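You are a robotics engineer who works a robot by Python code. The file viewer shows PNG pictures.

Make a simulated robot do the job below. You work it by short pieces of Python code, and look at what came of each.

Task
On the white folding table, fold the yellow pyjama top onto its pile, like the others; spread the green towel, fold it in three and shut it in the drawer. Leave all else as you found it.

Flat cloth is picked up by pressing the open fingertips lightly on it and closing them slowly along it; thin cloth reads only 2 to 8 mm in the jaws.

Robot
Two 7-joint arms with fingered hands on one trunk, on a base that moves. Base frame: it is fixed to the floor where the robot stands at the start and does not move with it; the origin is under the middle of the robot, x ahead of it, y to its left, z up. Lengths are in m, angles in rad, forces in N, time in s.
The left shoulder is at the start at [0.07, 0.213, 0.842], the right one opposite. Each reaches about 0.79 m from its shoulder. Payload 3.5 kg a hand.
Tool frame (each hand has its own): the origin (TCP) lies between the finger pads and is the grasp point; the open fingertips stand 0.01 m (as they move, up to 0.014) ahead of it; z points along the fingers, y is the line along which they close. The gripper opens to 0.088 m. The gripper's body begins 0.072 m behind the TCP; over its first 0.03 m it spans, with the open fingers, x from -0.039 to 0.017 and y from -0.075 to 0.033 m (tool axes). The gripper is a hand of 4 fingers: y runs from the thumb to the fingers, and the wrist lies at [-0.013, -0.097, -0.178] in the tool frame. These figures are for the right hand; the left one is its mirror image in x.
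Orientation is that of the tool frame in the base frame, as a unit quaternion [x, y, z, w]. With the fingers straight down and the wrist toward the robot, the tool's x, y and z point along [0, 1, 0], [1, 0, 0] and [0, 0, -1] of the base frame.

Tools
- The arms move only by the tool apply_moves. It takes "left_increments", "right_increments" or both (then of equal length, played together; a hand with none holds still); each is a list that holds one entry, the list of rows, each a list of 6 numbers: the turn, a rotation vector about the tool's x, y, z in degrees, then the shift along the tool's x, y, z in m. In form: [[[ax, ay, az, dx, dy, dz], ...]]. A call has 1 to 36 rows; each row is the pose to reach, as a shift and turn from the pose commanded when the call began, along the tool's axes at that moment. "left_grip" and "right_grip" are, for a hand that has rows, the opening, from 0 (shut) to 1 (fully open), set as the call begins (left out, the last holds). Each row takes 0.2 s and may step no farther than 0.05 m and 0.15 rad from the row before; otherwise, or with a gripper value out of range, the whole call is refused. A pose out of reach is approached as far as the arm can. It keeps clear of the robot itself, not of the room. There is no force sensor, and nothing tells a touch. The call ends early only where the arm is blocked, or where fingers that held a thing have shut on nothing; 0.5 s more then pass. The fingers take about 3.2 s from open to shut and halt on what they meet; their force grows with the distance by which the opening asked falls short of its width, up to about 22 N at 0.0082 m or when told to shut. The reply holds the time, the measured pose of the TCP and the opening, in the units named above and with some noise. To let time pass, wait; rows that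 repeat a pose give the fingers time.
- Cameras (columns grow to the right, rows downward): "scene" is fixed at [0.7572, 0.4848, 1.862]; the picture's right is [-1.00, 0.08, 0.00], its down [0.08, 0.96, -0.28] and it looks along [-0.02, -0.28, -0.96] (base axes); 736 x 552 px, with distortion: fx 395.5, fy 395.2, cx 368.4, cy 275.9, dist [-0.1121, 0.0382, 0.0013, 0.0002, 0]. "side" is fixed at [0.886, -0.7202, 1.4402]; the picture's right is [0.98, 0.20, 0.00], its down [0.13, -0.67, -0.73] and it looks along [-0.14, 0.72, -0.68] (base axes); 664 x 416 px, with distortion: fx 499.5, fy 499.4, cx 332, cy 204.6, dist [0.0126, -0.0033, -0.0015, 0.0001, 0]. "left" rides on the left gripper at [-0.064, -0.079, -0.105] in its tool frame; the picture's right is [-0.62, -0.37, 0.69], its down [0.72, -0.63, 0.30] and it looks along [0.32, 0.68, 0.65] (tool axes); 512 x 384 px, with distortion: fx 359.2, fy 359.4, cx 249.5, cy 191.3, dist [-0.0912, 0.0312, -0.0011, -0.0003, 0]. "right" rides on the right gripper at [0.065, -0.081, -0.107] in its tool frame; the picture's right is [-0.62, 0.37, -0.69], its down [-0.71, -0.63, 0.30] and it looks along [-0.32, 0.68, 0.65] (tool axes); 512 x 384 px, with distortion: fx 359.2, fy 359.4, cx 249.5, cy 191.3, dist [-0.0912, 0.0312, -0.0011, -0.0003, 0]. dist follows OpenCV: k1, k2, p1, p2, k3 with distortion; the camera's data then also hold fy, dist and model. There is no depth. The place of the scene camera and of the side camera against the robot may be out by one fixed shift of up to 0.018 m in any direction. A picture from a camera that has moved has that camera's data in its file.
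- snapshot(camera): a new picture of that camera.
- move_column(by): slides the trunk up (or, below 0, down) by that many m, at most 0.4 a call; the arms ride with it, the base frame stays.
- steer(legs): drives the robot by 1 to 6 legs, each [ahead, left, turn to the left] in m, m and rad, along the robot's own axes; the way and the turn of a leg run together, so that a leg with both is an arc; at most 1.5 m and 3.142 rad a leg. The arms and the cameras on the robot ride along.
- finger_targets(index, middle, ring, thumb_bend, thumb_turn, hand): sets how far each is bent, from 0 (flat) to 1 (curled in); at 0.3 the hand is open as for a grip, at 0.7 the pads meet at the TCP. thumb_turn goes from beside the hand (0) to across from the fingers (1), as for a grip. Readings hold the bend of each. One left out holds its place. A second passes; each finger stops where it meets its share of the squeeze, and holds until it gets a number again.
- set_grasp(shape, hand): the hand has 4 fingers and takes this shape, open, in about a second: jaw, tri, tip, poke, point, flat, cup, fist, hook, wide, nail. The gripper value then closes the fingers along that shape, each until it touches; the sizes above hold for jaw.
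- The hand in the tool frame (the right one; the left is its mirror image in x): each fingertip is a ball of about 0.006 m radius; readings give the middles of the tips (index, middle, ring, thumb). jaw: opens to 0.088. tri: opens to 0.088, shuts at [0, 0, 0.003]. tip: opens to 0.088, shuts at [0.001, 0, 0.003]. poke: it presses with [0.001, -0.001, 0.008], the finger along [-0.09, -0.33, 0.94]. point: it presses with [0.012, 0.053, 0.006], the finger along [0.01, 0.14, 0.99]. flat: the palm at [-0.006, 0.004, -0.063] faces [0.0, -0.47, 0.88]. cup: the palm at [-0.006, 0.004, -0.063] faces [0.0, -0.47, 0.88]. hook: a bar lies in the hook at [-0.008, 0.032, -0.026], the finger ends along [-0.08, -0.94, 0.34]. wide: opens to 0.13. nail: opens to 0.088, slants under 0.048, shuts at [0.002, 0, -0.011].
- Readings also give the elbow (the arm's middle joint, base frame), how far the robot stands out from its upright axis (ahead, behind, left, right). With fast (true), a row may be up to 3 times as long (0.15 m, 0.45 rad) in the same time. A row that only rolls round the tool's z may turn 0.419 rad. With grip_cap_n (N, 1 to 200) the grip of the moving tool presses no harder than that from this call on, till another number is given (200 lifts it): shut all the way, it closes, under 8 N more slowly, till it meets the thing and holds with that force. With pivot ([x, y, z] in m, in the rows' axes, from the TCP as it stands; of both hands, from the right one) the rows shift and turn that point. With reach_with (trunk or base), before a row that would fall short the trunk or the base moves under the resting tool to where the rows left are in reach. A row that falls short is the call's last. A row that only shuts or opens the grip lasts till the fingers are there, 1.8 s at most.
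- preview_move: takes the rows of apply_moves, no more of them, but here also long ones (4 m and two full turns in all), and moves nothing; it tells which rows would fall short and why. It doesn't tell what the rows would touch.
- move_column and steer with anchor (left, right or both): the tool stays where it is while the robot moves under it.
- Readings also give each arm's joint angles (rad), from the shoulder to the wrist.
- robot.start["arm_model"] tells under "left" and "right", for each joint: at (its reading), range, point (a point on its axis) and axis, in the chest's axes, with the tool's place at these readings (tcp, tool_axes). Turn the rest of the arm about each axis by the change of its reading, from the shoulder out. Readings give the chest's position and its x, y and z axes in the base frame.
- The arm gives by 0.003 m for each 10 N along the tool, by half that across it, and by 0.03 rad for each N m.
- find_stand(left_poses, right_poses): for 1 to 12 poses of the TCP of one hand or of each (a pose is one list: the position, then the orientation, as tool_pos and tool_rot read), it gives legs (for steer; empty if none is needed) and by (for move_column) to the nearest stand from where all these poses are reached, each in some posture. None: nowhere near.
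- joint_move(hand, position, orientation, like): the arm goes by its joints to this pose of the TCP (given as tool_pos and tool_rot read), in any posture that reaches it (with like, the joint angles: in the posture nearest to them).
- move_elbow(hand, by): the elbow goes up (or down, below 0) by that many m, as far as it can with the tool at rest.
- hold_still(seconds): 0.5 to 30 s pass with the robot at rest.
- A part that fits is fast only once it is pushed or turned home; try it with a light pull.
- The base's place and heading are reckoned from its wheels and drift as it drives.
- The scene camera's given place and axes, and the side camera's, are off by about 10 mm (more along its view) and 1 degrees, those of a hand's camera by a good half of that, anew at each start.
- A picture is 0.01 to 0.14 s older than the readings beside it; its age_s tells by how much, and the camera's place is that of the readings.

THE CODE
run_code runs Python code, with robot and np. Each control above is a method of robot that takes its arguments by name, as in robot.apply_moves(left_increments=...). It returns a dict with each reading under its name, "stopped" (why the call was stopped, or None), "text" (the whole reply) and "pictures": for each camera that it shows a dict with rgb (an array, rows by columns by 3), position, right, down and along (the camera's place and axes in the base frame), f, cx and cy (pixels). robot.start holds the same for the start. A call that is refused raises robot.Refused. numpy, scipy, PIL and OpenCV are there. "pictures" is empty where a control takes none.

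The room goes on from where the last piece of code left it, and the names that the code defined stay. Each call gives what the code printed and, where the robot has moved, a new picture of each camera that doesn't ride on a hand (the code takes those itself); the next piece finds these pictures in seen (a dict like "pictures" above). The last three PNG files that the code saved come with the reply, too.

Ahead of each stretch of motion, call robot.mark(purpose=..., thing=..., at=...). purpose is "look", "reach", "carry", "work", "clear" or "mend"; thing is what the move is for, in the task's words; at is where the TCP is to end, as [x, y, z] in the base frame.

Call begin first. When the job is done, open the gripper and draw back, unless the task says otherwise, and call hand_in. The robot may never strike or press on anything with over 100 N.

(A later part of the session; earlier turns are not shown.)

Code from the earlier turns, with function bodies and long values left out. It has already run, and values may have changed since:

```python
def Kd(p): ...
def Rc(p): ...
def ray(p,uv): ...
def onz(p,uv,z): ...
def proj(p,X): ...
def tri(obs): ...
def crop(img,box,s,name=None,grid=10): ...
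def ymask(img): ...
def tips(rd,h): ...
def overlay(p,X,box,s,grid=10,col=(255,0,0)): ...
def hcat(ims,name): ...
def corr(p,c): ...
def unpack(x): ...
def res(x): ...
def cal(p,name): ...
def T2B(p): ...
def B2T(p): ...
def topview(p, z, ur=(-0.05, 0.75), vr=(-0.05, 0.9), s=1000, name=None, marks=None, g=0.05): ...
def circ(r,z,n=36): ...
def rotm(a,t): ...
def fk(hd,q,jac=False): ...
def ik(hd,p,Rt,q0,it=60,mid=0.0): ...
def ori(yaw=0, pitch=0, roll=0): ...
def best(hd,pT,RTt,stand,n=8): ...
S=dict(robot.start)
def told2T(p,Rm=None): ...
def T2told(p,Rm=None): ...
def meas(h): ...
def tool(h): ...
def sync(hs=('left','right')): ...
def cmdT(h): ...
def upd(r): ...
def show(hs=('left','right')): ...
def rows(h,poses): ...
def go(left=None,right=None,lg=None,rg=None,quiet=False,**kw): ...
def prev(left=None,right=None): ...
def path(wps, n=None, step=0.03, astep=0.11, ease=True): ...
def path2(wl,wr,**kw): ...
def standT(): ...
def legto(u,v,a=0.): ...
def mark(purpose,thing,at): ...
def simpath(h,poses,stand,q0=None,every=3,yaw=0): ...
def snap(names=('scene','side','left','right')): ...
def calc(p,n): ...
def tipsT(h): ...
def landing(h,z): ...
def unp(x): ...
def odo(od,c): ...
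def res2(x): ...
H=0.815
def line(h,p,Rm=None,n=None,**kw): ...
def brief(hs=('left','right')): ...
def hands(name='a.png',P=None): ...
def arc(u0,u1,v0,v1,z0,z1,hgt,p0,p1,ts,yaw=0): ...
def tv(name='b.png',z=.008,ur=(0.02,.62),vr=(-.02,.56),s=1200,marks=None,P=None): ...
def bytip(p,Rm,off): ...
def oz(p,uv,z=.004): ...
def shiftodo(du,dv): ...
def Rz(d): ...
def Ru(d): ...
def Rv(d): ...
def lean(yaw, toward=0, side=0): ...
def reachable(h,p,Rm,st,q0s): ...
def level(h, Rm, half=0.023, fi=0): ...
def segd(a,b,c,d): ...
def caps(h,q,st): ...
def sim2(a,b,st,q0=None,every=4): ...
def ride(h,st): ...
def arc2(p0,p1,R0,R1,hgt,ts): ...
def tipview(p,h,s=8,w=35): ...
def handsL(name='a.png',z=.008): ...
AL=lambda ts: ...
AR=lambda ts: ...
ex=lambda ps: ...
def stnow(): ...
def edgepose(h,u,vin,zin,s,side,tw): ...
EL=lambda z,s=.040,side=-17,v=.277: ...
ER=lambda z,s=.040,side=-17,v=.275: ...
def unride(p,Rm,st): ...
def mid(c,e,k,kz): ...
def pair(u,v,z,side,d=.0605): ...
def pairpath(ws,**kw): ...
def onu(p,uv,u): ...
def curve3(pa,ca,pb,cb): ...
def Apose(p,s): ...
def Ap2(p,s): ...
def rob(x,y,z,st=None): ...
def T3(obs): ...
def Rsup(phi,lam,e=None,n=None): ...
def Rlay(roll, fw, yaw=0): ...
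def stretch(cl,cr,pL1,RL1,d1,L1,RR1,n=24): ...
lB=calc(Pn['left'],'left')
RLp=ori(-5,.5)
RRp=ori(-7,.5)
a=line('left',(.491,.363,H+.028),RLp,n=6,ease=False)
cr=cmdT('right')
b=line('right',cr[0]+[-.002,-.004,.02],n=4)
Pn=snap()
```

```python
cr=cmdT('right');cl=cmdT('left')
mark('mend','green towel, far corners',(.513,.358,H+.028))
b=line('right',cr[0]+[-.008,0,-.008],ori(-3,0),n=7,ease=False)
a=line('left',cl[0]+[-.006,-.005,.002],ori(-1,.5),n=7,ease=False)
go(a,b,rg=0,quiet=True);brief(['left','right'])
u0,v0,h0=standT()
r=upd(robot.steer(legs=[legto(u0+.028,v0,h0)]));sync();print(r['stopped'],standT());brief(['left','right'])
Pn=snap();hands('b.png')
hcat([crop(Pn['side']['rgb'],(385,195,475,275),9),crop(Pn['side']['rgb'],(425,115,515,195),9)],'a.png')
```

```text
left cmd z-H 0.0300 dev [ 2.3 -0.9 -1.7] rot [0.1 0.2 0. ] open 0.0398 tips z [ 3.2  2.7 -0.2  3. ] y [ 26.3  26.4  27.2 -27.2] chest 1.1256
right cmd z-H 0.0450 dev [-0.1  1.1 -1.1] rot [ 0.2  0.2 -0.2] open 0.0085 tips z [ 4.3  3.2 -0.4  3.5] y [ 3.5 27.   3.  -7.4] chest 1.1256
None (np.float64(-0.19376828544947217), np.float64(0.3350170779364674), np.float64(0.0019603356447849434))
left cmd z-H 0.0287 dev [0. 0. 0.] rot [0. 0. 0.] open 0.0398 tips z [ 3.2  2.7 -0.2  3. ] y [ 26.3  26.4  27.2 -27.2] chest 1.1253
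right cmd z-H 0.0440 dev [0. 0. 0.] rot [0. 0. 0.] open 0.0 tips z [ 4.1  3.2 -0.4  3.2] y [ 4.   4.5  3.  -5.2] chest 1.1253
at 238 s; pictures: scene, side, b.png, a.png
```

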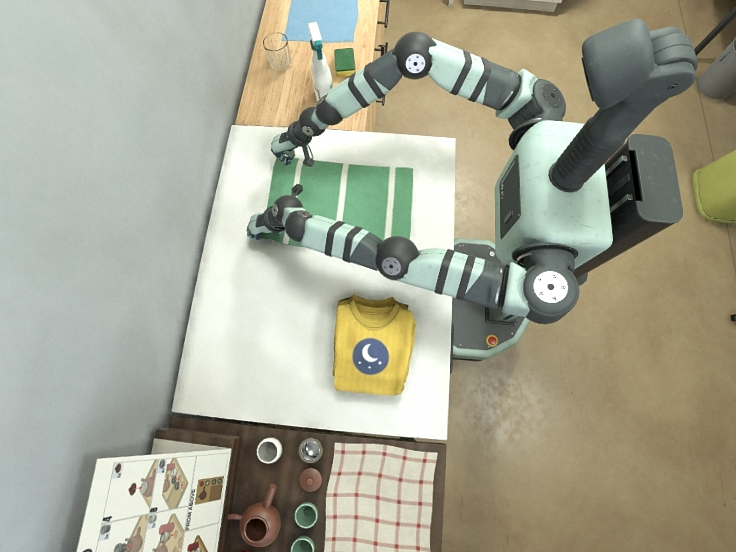

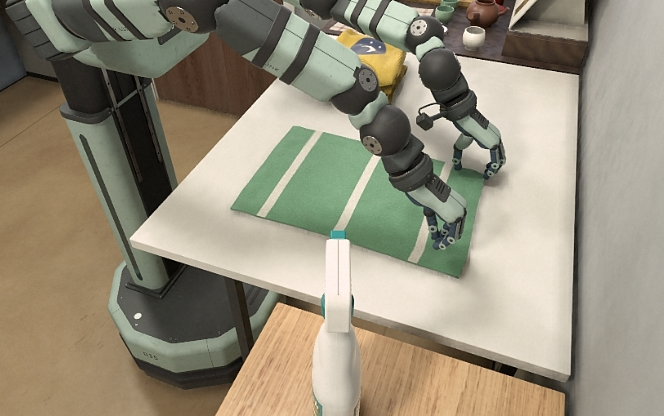

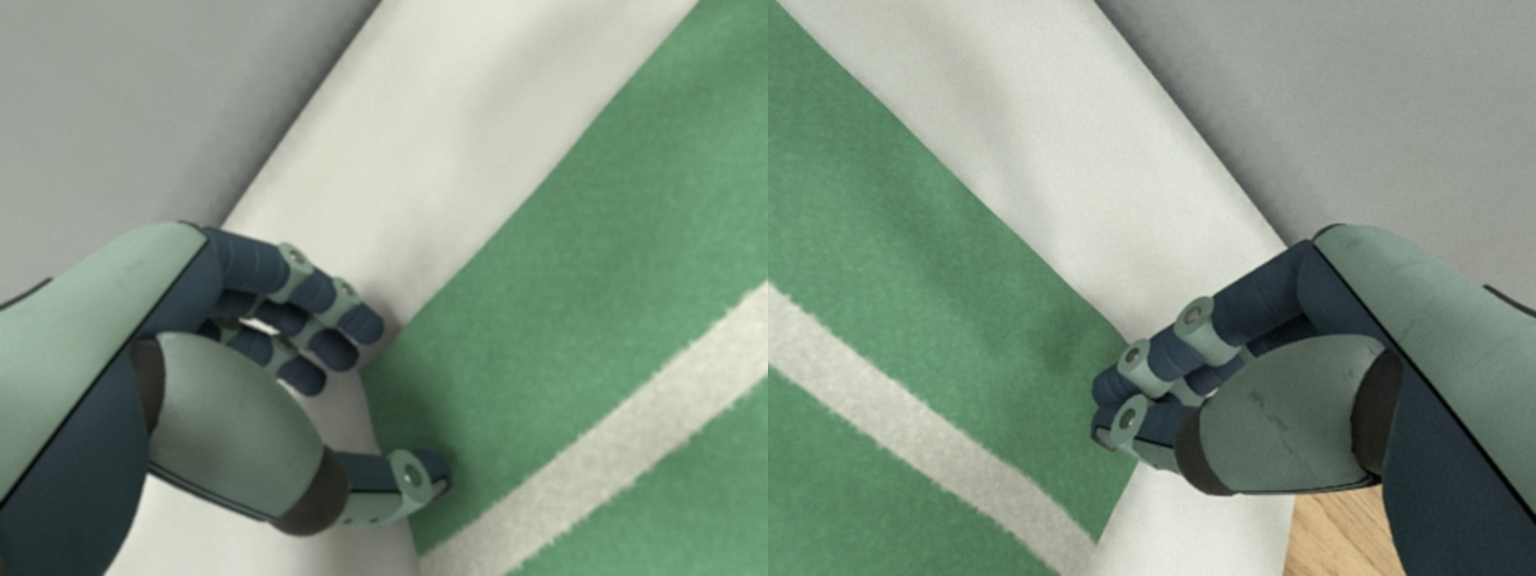

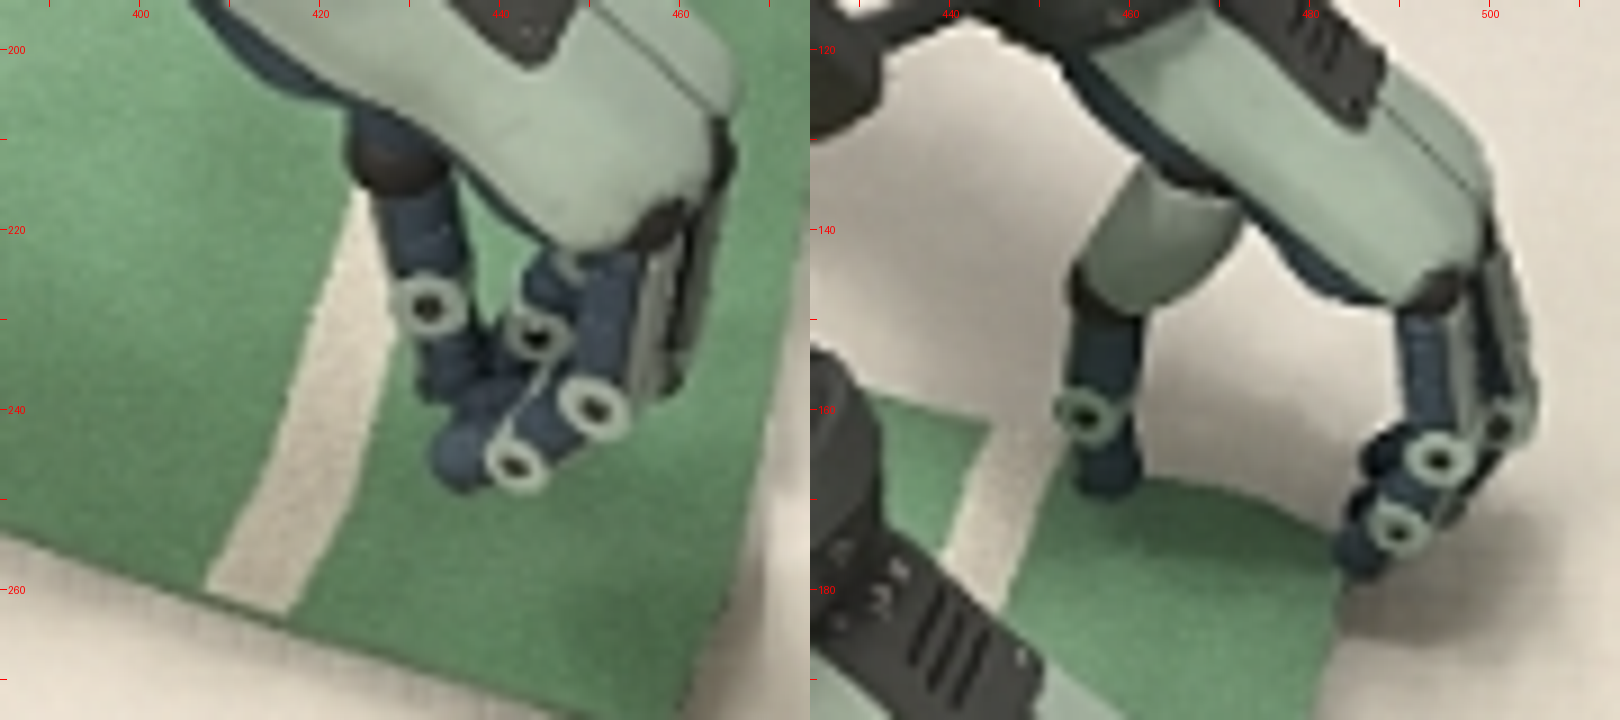

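```python
rB=calc(Pn['right'],'right');lB=calc(Pn['left'],'left');SDn=cal(Pn['side'],'side');SCn=cal(Pn['scene'],'scene')
print('L edge',oz(lB,[(361/1.5-.17,368/1.5-.17),(400/1.5,330/1.5),(450/1.5,283/1.5),(540/1.5,187/1.5)],.008))
print('L long edge',oz(lB,[(380/1.5,455/1.5),(419/1.5,560/1.5)],.008))
print('R edge',oz(rB,[((1122-768)/1.5,339/1.5),((1080-768)/1.5,294/1.5),((950-768)/1.5,168/1.5)],.005))
print('R long edge',oz(rB,[((1137-768)/1.5,465/1.5),((1096-768)/1.5,545/1.5)],.005))
print('side far right',oz(SDn,[(459,277)],.005))
for h in('left','right'):print(h,cmdT(h)[0].round(4),'\n',tipsT(h).round(4))
tv('b.png',.004,(0.05,.62),(0.05,.5),1600)
hcat([tipview(SDn,'left',8,40),tipview(SDn,'right',8,40)],'a.png')
```

```text
L edge [[0.5459 0.371  0.823 ]
 [0.544  0.3493 0.823 ]
 [0.5414 0.3243 0.823 ]
 [0.5401 0.282  0.823 ]]
L long edge [[0.5136 0.3801 0.823 ]
 [0.4781 0.3839 0.823 ]]
R edge [[0.5359 0.1356 0.82  ]
 [0.5372 0.1609 0.82  ]
 [0.5361 0.226  0.82  ]]
R long edge [[0.4972 0.1062 0.82  ]
 [0.4641 0.1101 0.82  ]]
side far right [[0.5329 0.1078 0.82  ]]
left [0.5155 0.3569 0.8437] 
 [[0.5417 0.3516 0.8402]
 [0.5421 0.3657 0.8407]
 [0.5431 0.379  0.8436]
 [0.4883 0.3571 0.841 ]]
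right [0.486  0.1456 0.859 ] 
 [[0.4902 0.1498 0.8549]
 [0.4899 0.136  0.8558]
 [0.4877 0.1224 0.8594]
 [0.4807 0.1443 0.8558]]
at 238 s; pictures: b.png, a.png
```

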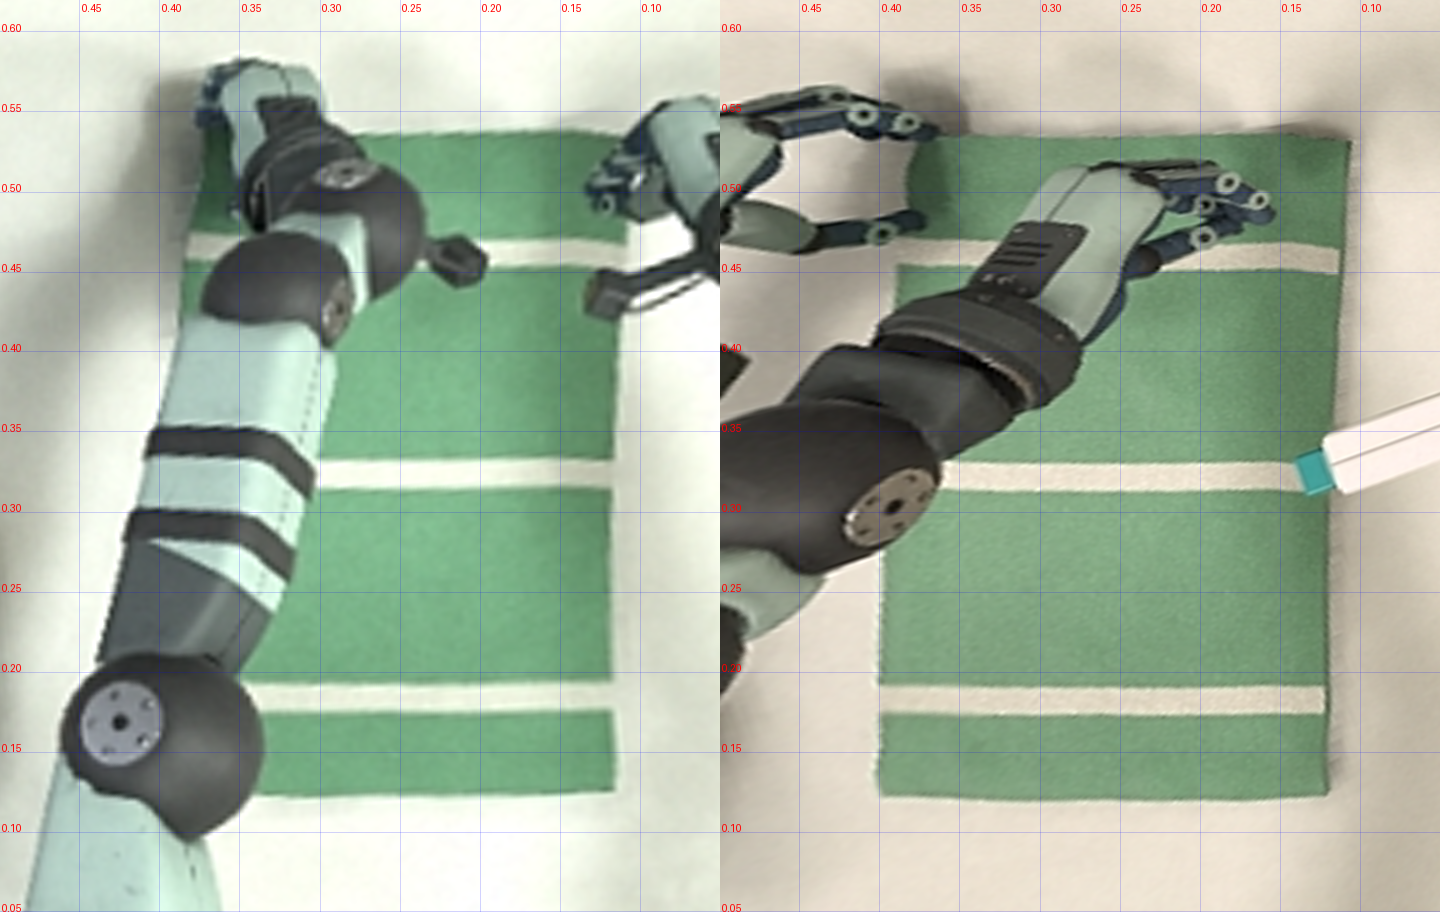

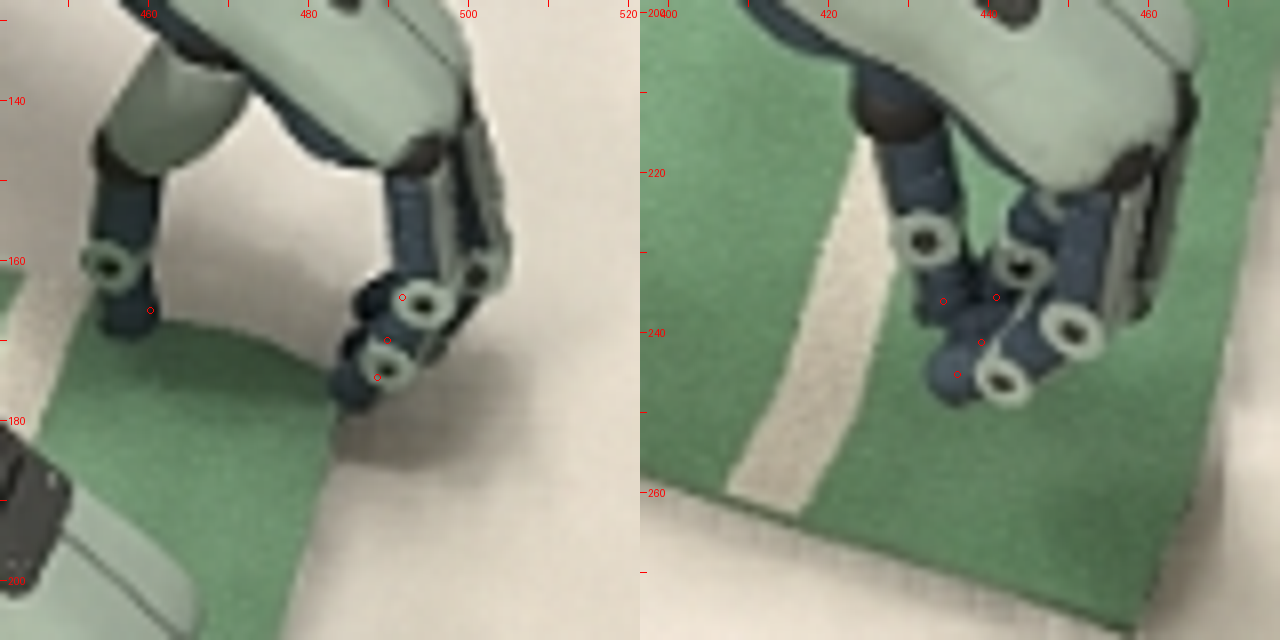

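```python
cl=cmdT('left');cr=cmdT('right')
RLp=ori(-5,1.);RRp=ori(-2,.3)
gL=np.array([.524,.345,H+.016]);gR=np.array([.518,.135,H+.0105])
a,b=path2([cl,(gL+[0,0,.011],RLp),(gL,RLp)],[cr,(gR+[-.006,.002,.025],RRp),(gR+[0,0,.01],RRp),(gR,RRp)],step=.0085)
print(len(a))
r=prev(a,b)
if 'fall short' not in r['text']:
    mark('reach','green towel, far corners',gL)
    go(a,b,lg=.47,rg=.47,quiet=True);brief(['left','right'])
    print(tipsT('left')-[0,0,H],tipsT('right')-[0,0,H])
    Pn=snap();hands('b.png')
    hcat([crop(Pn['side']['rgb'],(410,215,500,295),9),crop(Pn['side']['rgb'],(425,125,515,205),9)],'a.png')
```

```text
9
left hand would fall short: row 5, 6, 7, 8, 9 (row 5: joint 3 at its end (1 is at the shoulder); short by 0.003 m and 0.017 rad; another posture of the arm reaches the last pose; with reach_with the robot looks for a place from which the rows are in reach)
left fingertips at the last pose, as now bent (base frame): [[1.033, 0.028, 0.829], [1.037, 0.041, 0.829], [1.041, 0.054, 0.832], [0.983, 0.046, 0.829]]
right fingertips at the last pose, as now bent (base frame): [[0.974, -0.164, 0.821], [0.972, -0.178, 0.822], [0.969, -0.192, 0.825], [0.966, -0.169, 0.822]]
at 238 s; pictures: scene, side
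```

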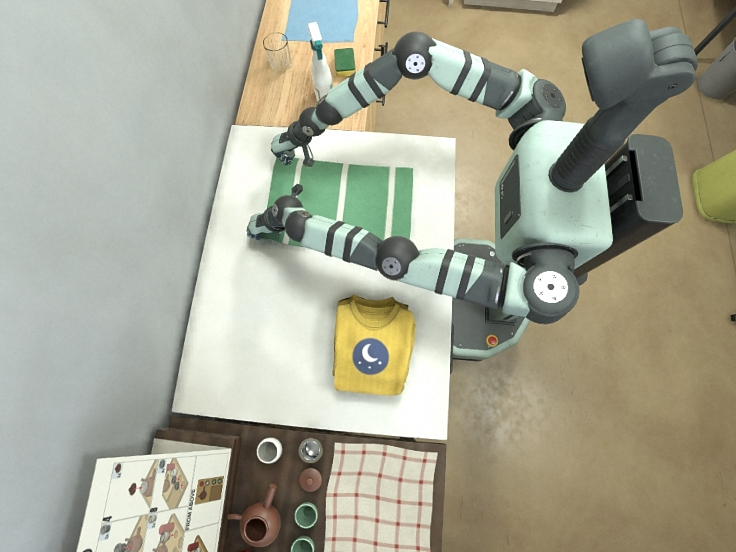

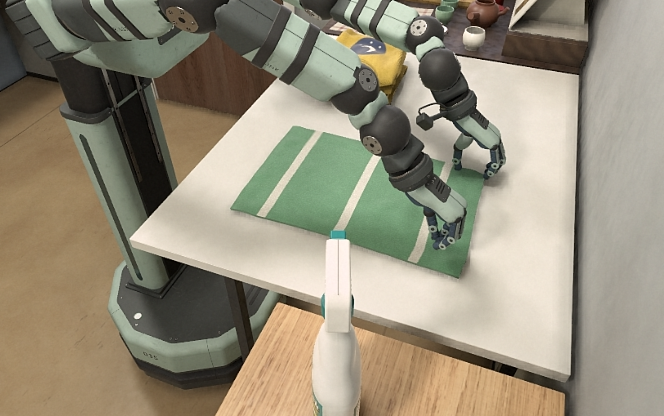

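```python
print(S['left_joint angles'],S['right_joint angles'])
for yw,dv,du in[(-10,0,0),(-15,0,0),(-15,.003,-.001),(-20,.003,-.001),(-5,.003,-.003)]:
    R_=ori(yw,1.);g=gL+[du,dv,0]
    a=path([cl,(g+[0,0,.011],R_),(g,R_)],n=9)
    print(yw,dv,du,end=' ');r=robot.preview_move(left_increments=[rows('left',a)]);print(r['text'].split('\n')[0][:200])
```

```text
[1.337, -0.136, 2.29, 0.333, 0.644, 0.798, -1.888] [1.963, 0.154, 0.391, 1.187, 0.374, -0.101, -0.246]
-10 0 0 left hand would fall short: row 6, 7, 8, 9 (row 6: joint 3 at its end (1 is at the shoulder); short by 0.003 m and 0.017 rad; another posture of the arm reaches the last pose; with reach_with the robo
-15 0 0 left hand would fall short: row 6, 7, 8, 9 (row 6: joint 3 at its end (1 is at the shoulder); short by 0.004 m and 0.052 rad; another posture of the arm reaches the last pose; with reach_with the robo
-15 0.003 -0.001 left hand would fall short: row 7, 8, 9 (row 7: joint 3 at its end (1 is at the shoulder); short by 0.004 m and 0.035 rad; another posture of the arm reaches the last pose; with reach_with the robot l
-20 0.003 -0.001 left hand would fall short: row 6, 7, 8, 9 (row 6: joint 3 at its end (1 is at the shoulder); short by 0.004 m and 0.052 rad; another posture of the arm reaches the last pose; with reach_with the robo
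-5 0.003 -0.003 every row is in reach
at 238 s; pictures: scene, side
```

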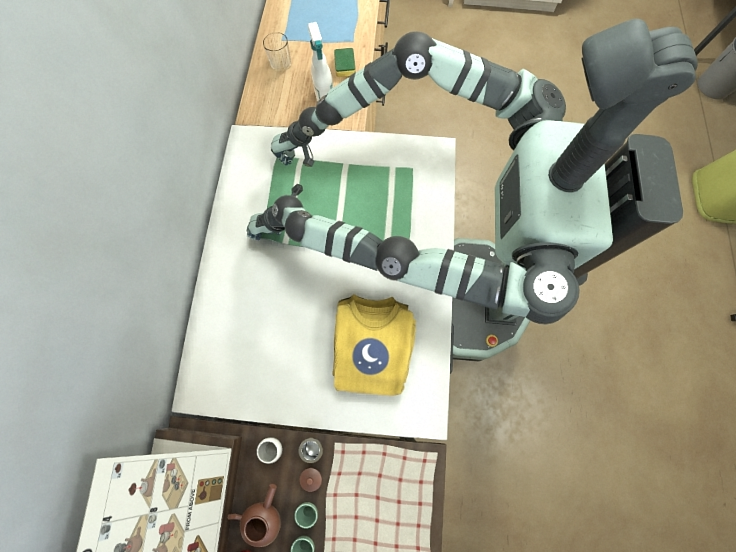

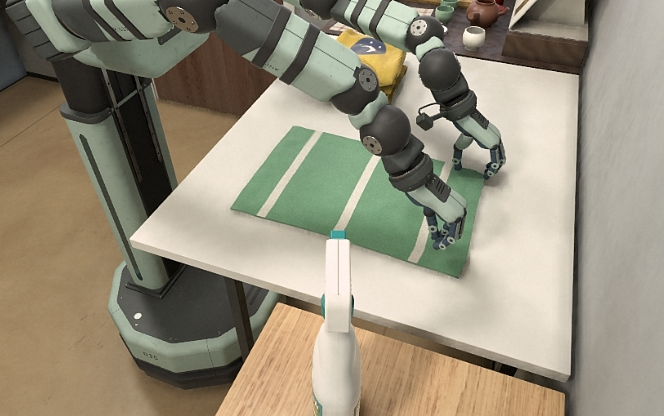

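```python
gL=np.array([.5208,.348,H+.016]);gR=np.array([.518,.135,H+.0105])
a,b=path2([cl,(gL+[0,0,.011],RLp),(gL,RLp)],[cr,(gR+[-.006,.002,.025],RRp),(gR+[0,0,.01],RRp),(gR,RRp)],step=.0085)
r=prev(a,b)
if 'fall short' not in r['text']:
    mark('reach','green towel, far corners',gL)
    go(a,b,lg=.54,rg=.48,quiet=True);brief(['left','right'])
    print(tipsT('left')-[0,0,H],tipsT('right')-[0,0,H])
    Pn=snap();hands('b.png')
    hcat([crop(Pn['side']['rgb'],(410,215,500,295),9),crop(Pn['side']['rgb'],(425,125,515,205),9)],'a.png')
```

```text
every row is in reach
left fingertips at the last pose, as now bent (base frame): [[1.03, 0.031, 0.829], [1.035, 0.044, 0.829], [1.038, 0.058, 0.832], [0.98, 0.049, 0.829]]
right fingertips at the last pose, as now bent (base frame): [[0.974, -0.164, 0.821], [0.972, -0.178, 0.822], [0.969, -0.192, 0.825], [0.966, -0.169, 0.822]]
left cmd z-H 0.0160 dev [-1.5  0.   2.8] rot [ 0.  -0.2  0. ] open 0.0462 tips z [3.2 3.2 0.2 2.3] y [ 29.1  30.   30.3 -30.3] chest 1.1256
right cmd z-H 0.0105 dev [ 0.7 -0.   2.4] rot [ 0.2 -0.  -0.2] open 0.042 tips z [3.7 3.6 0.2 2.4] y [ 27.4  27.2  27.5 -28.6] chest 1.1256
[[0.5478 0.3404 0.0152]
 [0.5499 0.3545 0.0152]
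 [0.5514 0.3674 0.0182]
 [0.4891 0.3505 0.0169]] [[0.5463 0.1392 0.0091]
 [0.5455 0.1238 0.0091]
 [0.5453 0.1112 0.0125]
 [0.4901 0.1356 0.0106]]
at 240 s; pictures: scene, side, b.png, a.png
```

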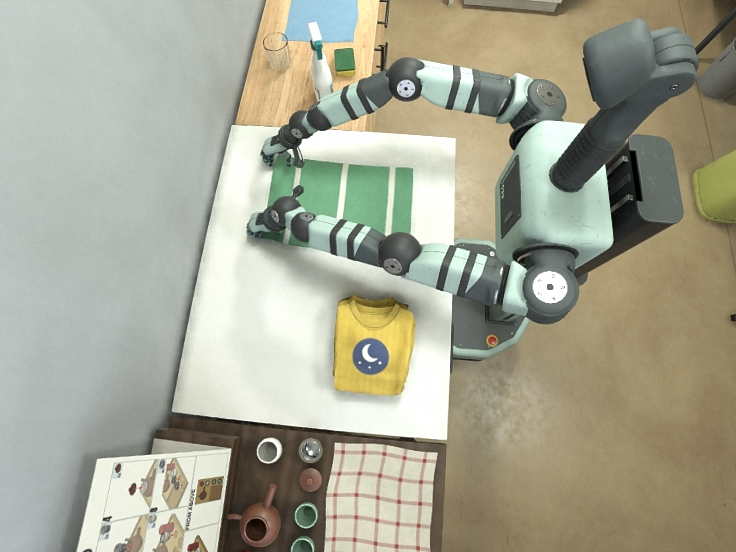

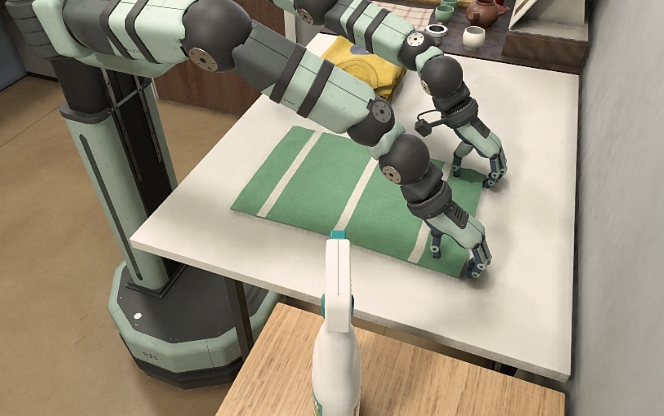

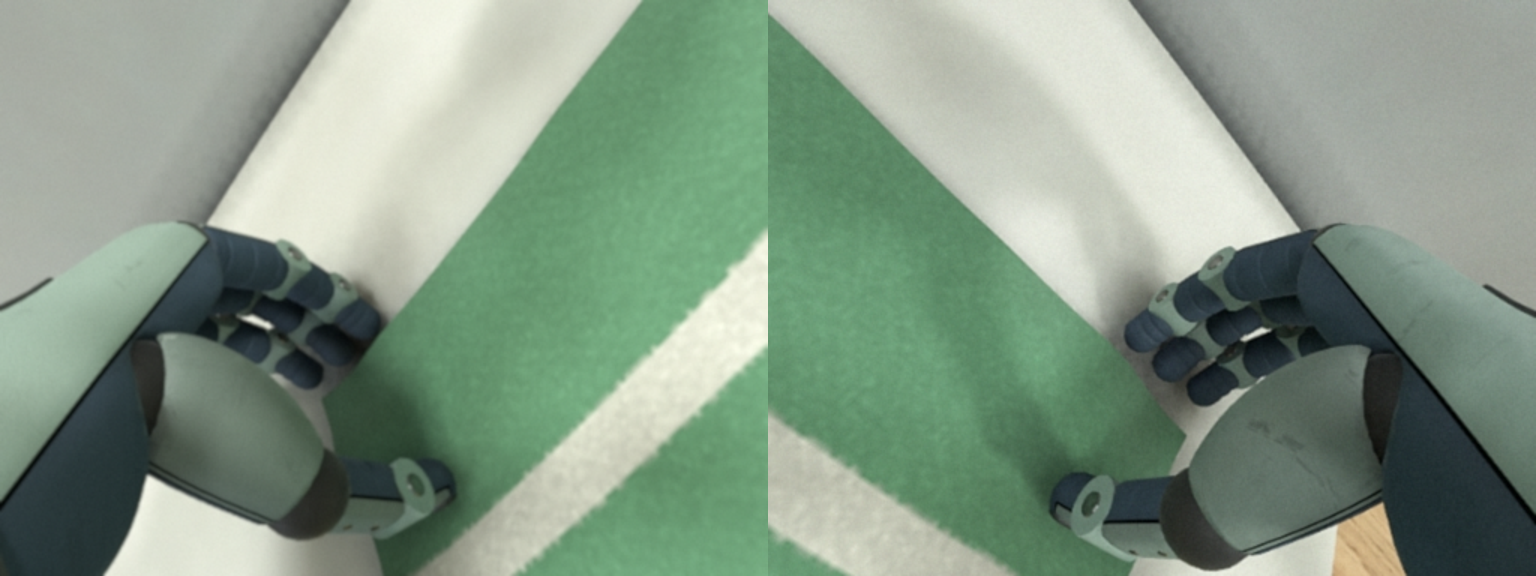

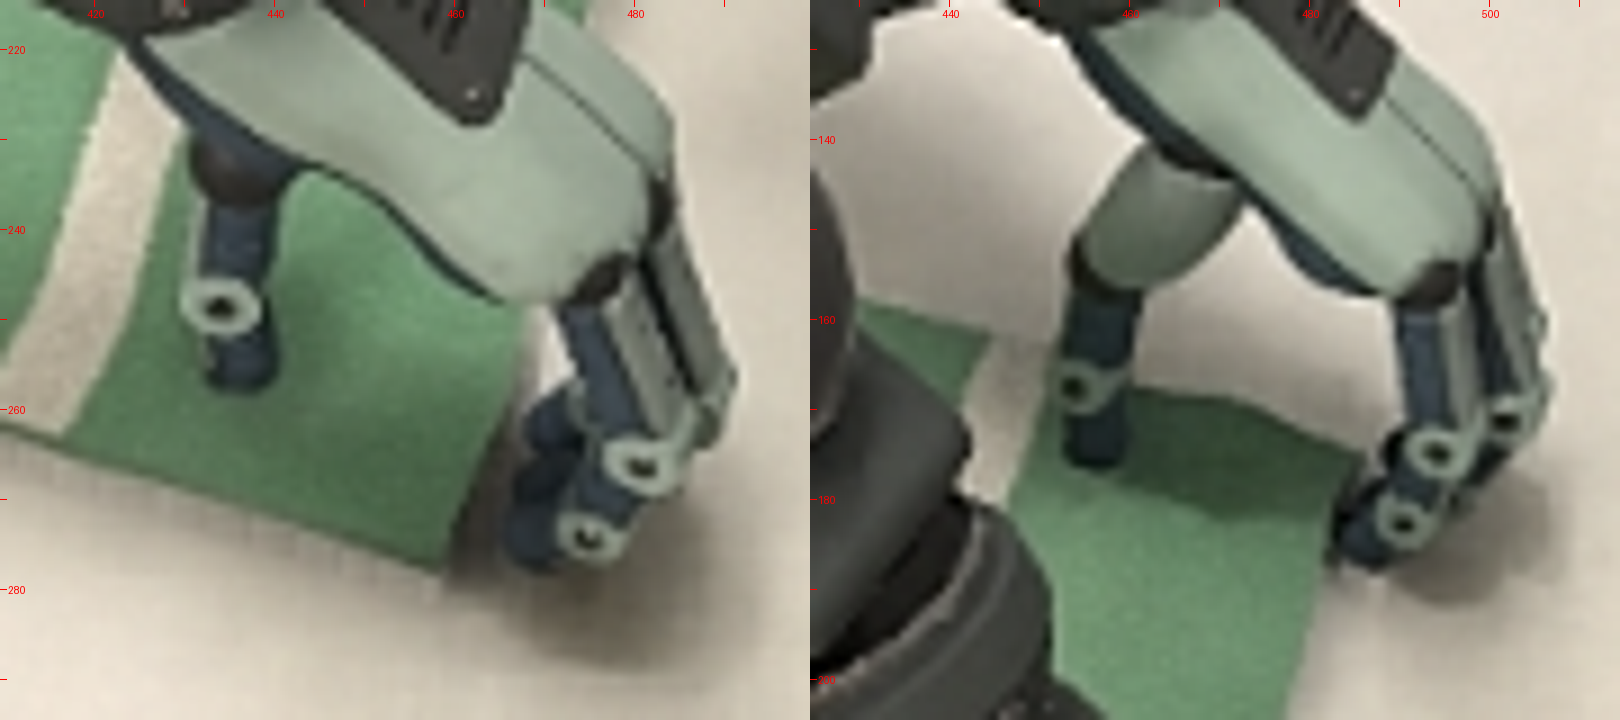

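```python
th0={h:tipsT(h)[3].copy() for h in('left','right')}
ts=np.r_[np.arange(1,8)/7,1,1,1]
a=[(gL+np.array([-.017,.001,0])*t,RLp) for t in ts];b=[(gR+np.array([-.015,0,0])*t,RRp) for t in ts]
go(a,b,lg=0,rg=0,quiet=True);brief(['left','right'])
Pn=snap();hands('b.png')
hcat([crop(Pn['side']['rgb'],(405,215,495,295),9),crop(Pn['side']['rgb'],(425,125,515,205),9)],'a.png')
```

```text
left cmd z-H 0.0160 dev [-1.9  0.8  2.7] rot [ 0.1  0.1 -0.1] open 0.0 tips z [4.2 3.6 0.3 2.7] y [  2.4   1.8  -1.4 -13.1] chest 1.1255
right cmd z-H 0.0105 dev [0.5 1.2 3.8] rot [ 0.1 -0.4 -0.2] open 0.0 tips z [2.9 4.1 0.  3.5] y [  1.    1.   -1.4 -11.8] chest 1.1255
at 243 s; pictures: scene, side, b.png, a.png
```

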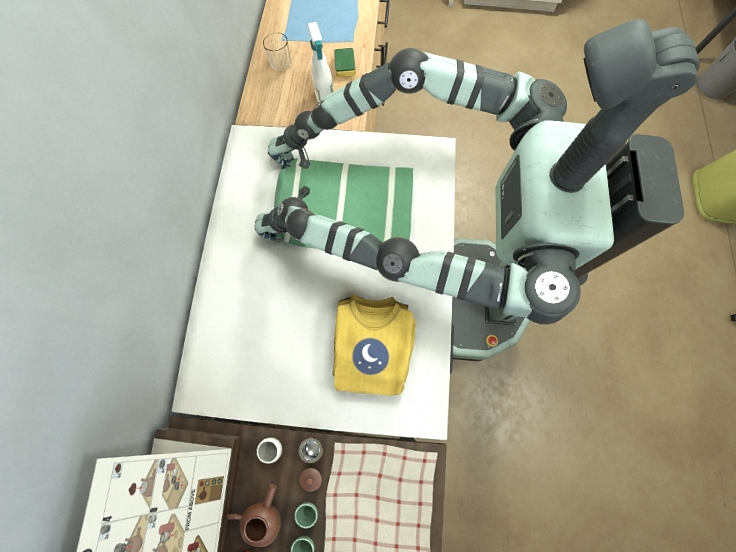

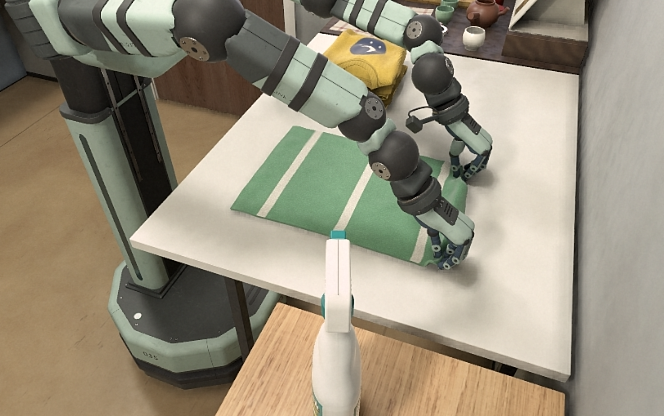

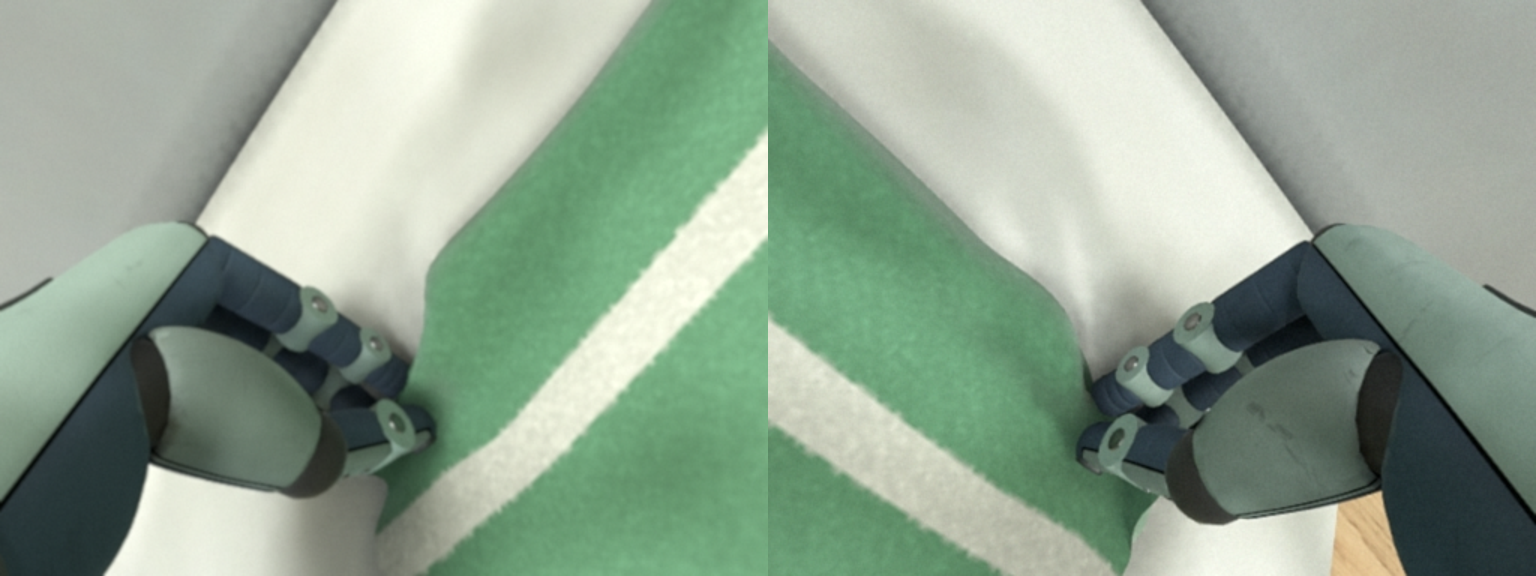

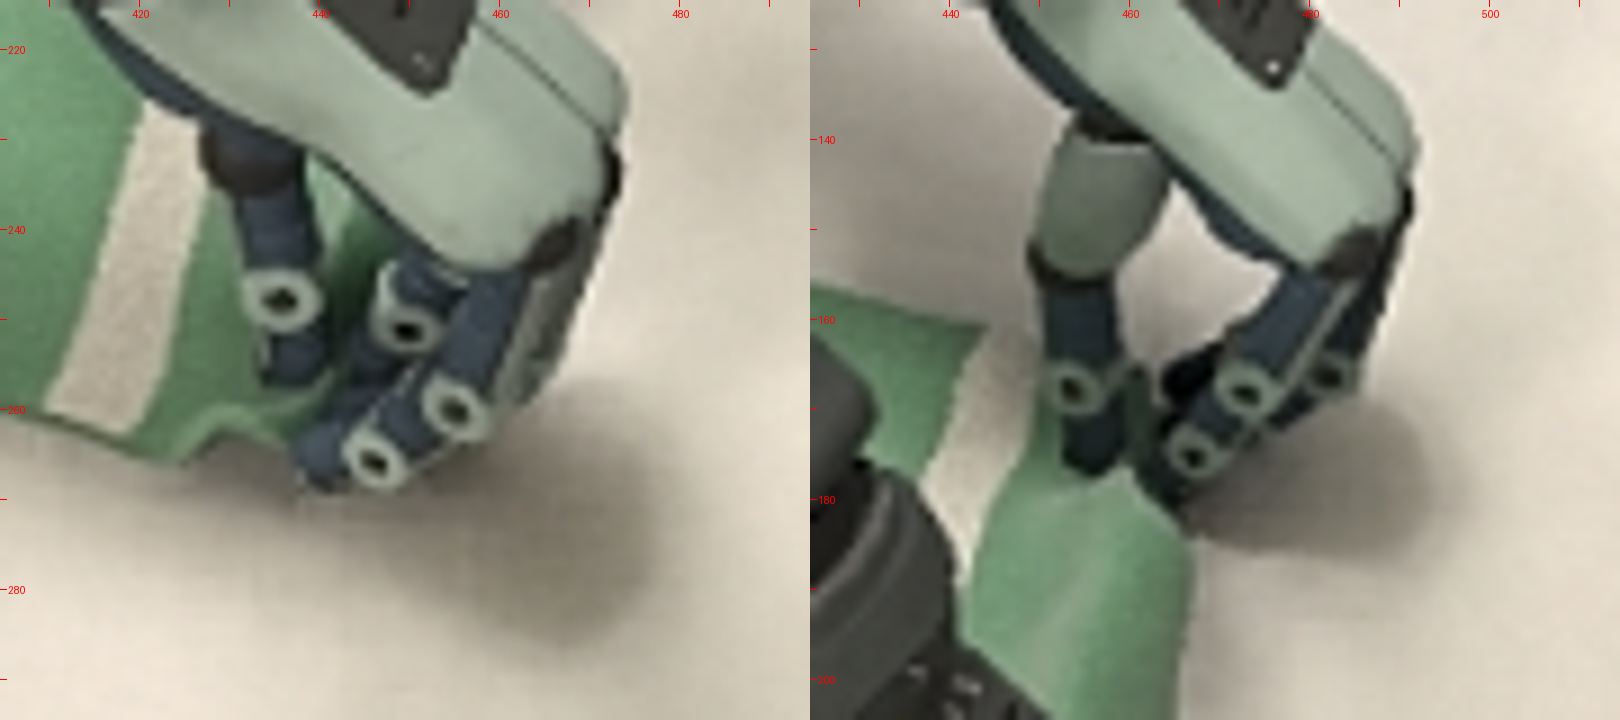

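```python
cl=cmdT('left');cr=cmdT('right')
print(th0,cl[0],cr[0])
hcat([crop(Pn['left']['rgb'],(200,200,340,370),5),crop(Pn['right']['rgb'],(160,200,300,370),5)],'c.png')
a,b=path2([cl,(cl[0]+[-.002,0,.015],ori(-5,-1)),(cl[0]+[-.012,.001,.035],ori(-4,-6))],[cr,(cr[0]+[-.002,0,.016],ori(-2,-1)),(cr[0]+[-.012,.001,.038],ori(-2,-6))],step=.009)
mark('work','green towel',(.31,.37,H+.026))
go(a,b,quiet=True);brief(['left','right'])
Pn=snap();hands('b.png')
hcat([crop(Pn['side']['rgb'],(395,200,485,280),9),crop(Pn['side']['rgb'],(415,115,505,195),9)],'a.png')
```

```text
{'left': array([0.4891, 0.3505, 0.8319]), 'right': array([0.4901, 0.1356, 0.8256])} [0.5038 0.349  0.831 ] [0.503  0.135  0.8255]
left cmd z-H 0.0510 dev [-3.   0.4  1.5] rot [-0.   0.  -0.2] open 0.0 tips z [4.1 4.2 0.3 3.2] y [  4.    1.8  -1.4 -10.7] chest 1.1255
right cmd z-H 0.0485 dev [-0.  -0.1 -0.1] rot [ 0.1  0.1 -0. ] open 0.0 tips z [2.8 4.6 0.  3. ] y [  1.5   2.3  -1.4 -10.9] chest 1.1255
at 245 s; pictures: scene, side, c.png, b.png, a.png
```

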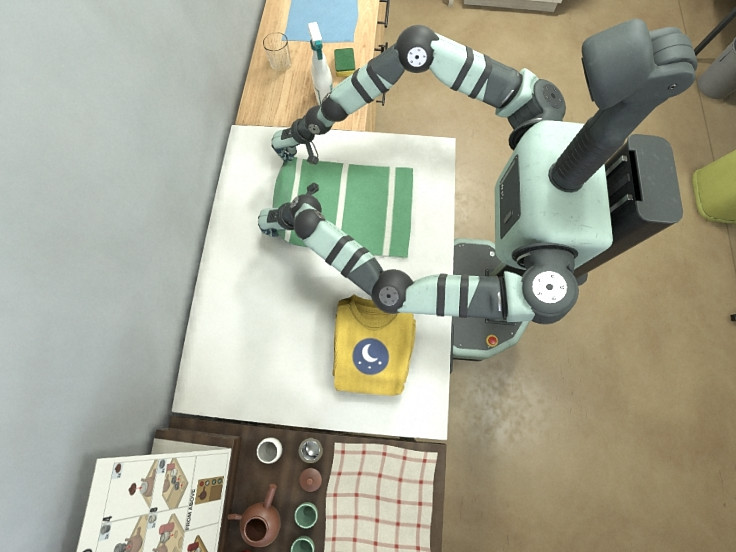

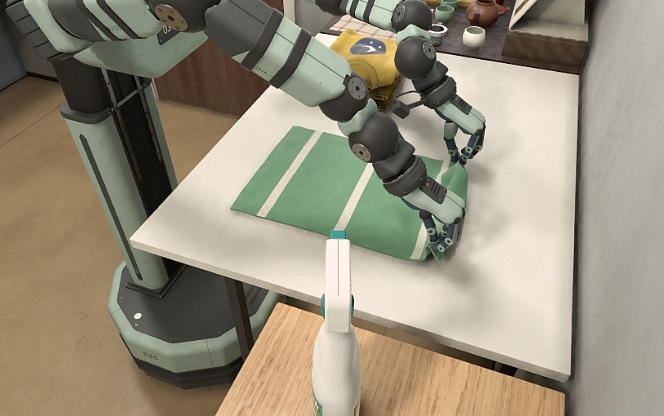

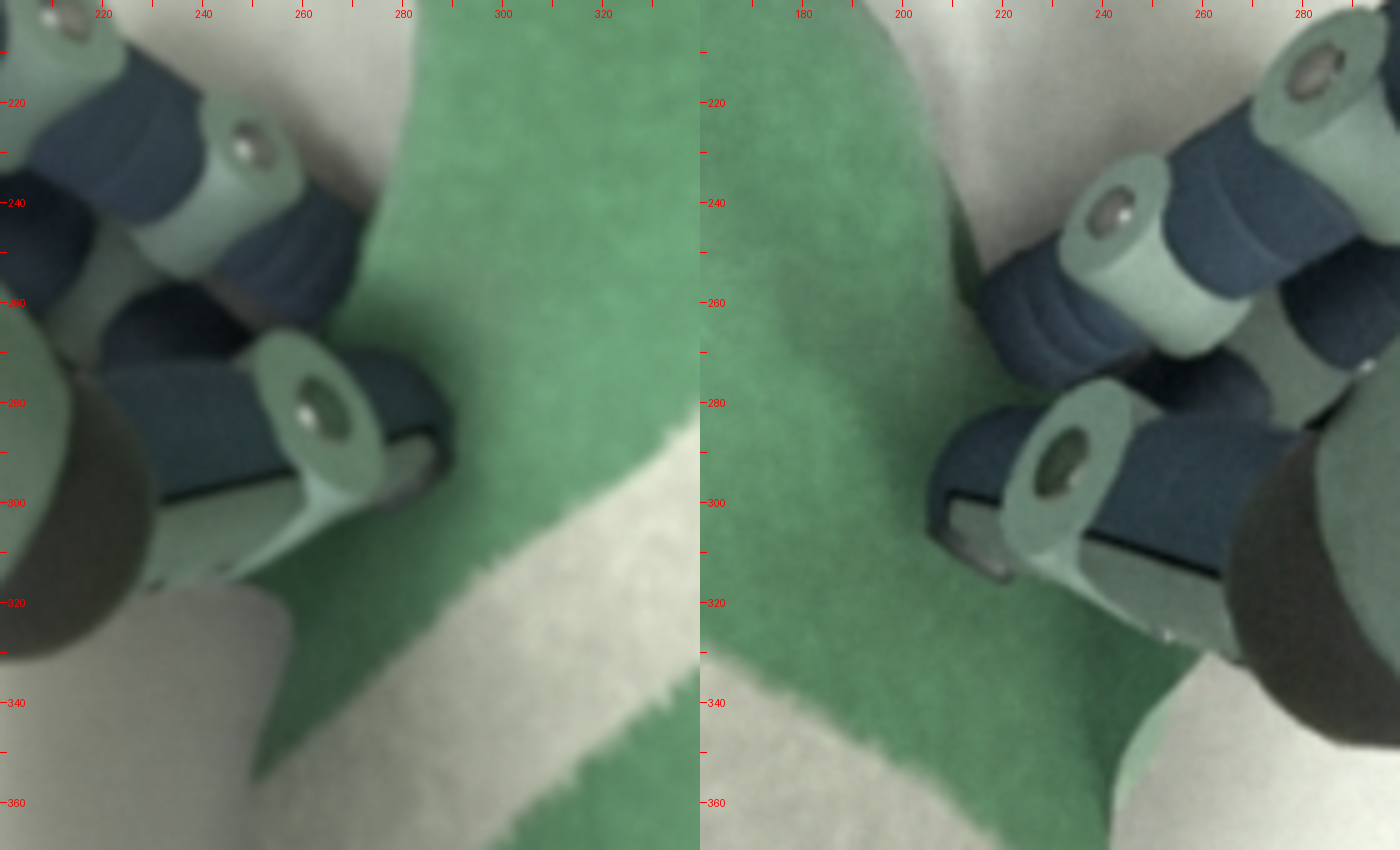

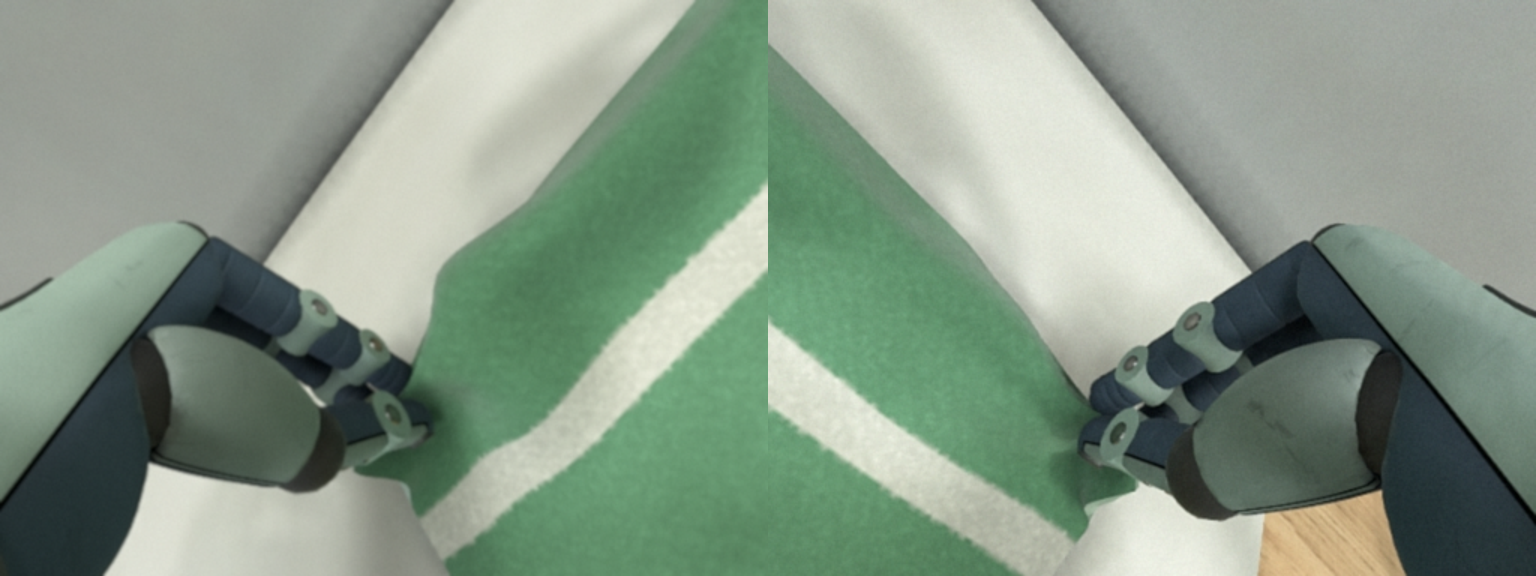

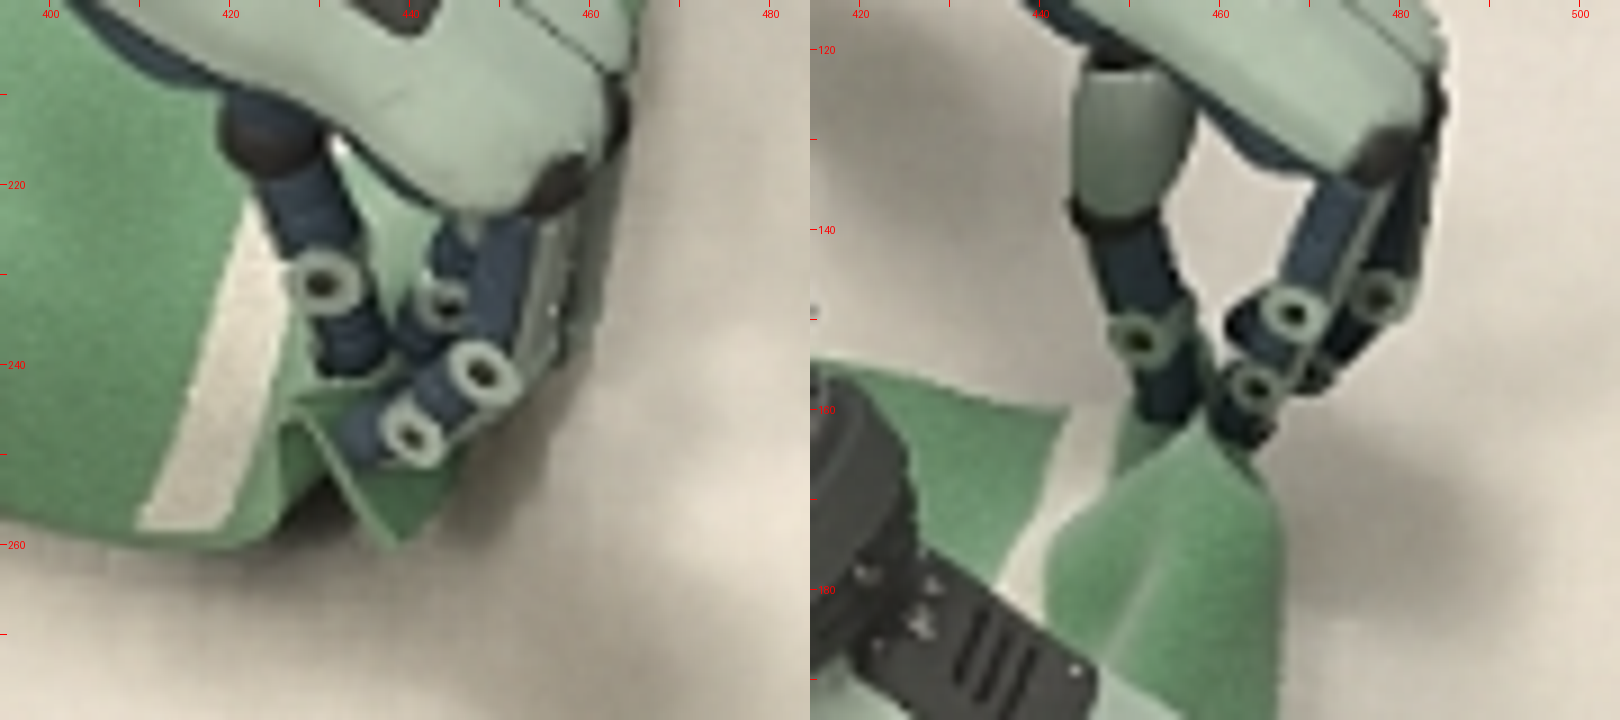

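```python
cl=cmdT('left');cr=cmdT('right')
pts=[(.46,.072,-12,.2),(.40,.08,-22,.5),(.345,.062,-29,.85),(.316,.037,-32,1),(.308,.026,-32,1)]
wl=[cl]+[(np.array([u+.002,cl[0][1]+(.367-cl[0][1])*f,H+z+.003]),ori(-4*(1-f),p)) for u,z,p,f in pts]
wr=[cr]+[(np.array([u,cr[0][1]+(.150-cr[0][1])*f,H+z]),ori(-2*(1-f),p)) for u,z,p,f in pts]
a,b=path2(wl,wr,step=.017);print(len(a))
r=prev(a,b)
if 'fall short' not in r['text']:
    mark('work','green towel',wl[-1][0])
    go(a,b,quiet=True);brief(['left','right'])
    Pn=snap();hands('b.png');tv('c.png',.008,(0.05,.55),(0.05,.5),1700)
    crop(Pn['side']['rgb'],(230,105,430,265),7,'a.png')
```

```text
16
every row is in reach
left fingertips at the last pose, as now bent (base frame): [[0.806, 0.091, 0.843], [0.807, 0.105, 0.842], [0.805, 0.12, 0.844], [0.794, 0.095, 0.836]]
right fingertips at the last pose, as now bent (base frame): [[0.769, -0.113, 0.839], [0.768, -0.13, 0.837], [0.76, -0.141, 0.84], [0.758, -0.117, 0.832]]
left cmd z-H 0.0290 dev [-3.7  1.8  0.4] rot [-0.2 -0.2 -0.2] open 0.0 tips z [4.1 4.9 0.3 3.6] y [  4.    3.2  -1.4 -10.3] chest 1.1262
right cmd z-H 0.0260 dev [ 0.2 -0.2 -0.3] rot [0.2 0.1 0.1] open 0.0 tips z [3.4 4.6 0.  3.2] y [ 2.3  2.3 -1.4 -8.9] chest 1.1262
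at 250 s; pictures: scene, side, b.png, c.png, a.png
```

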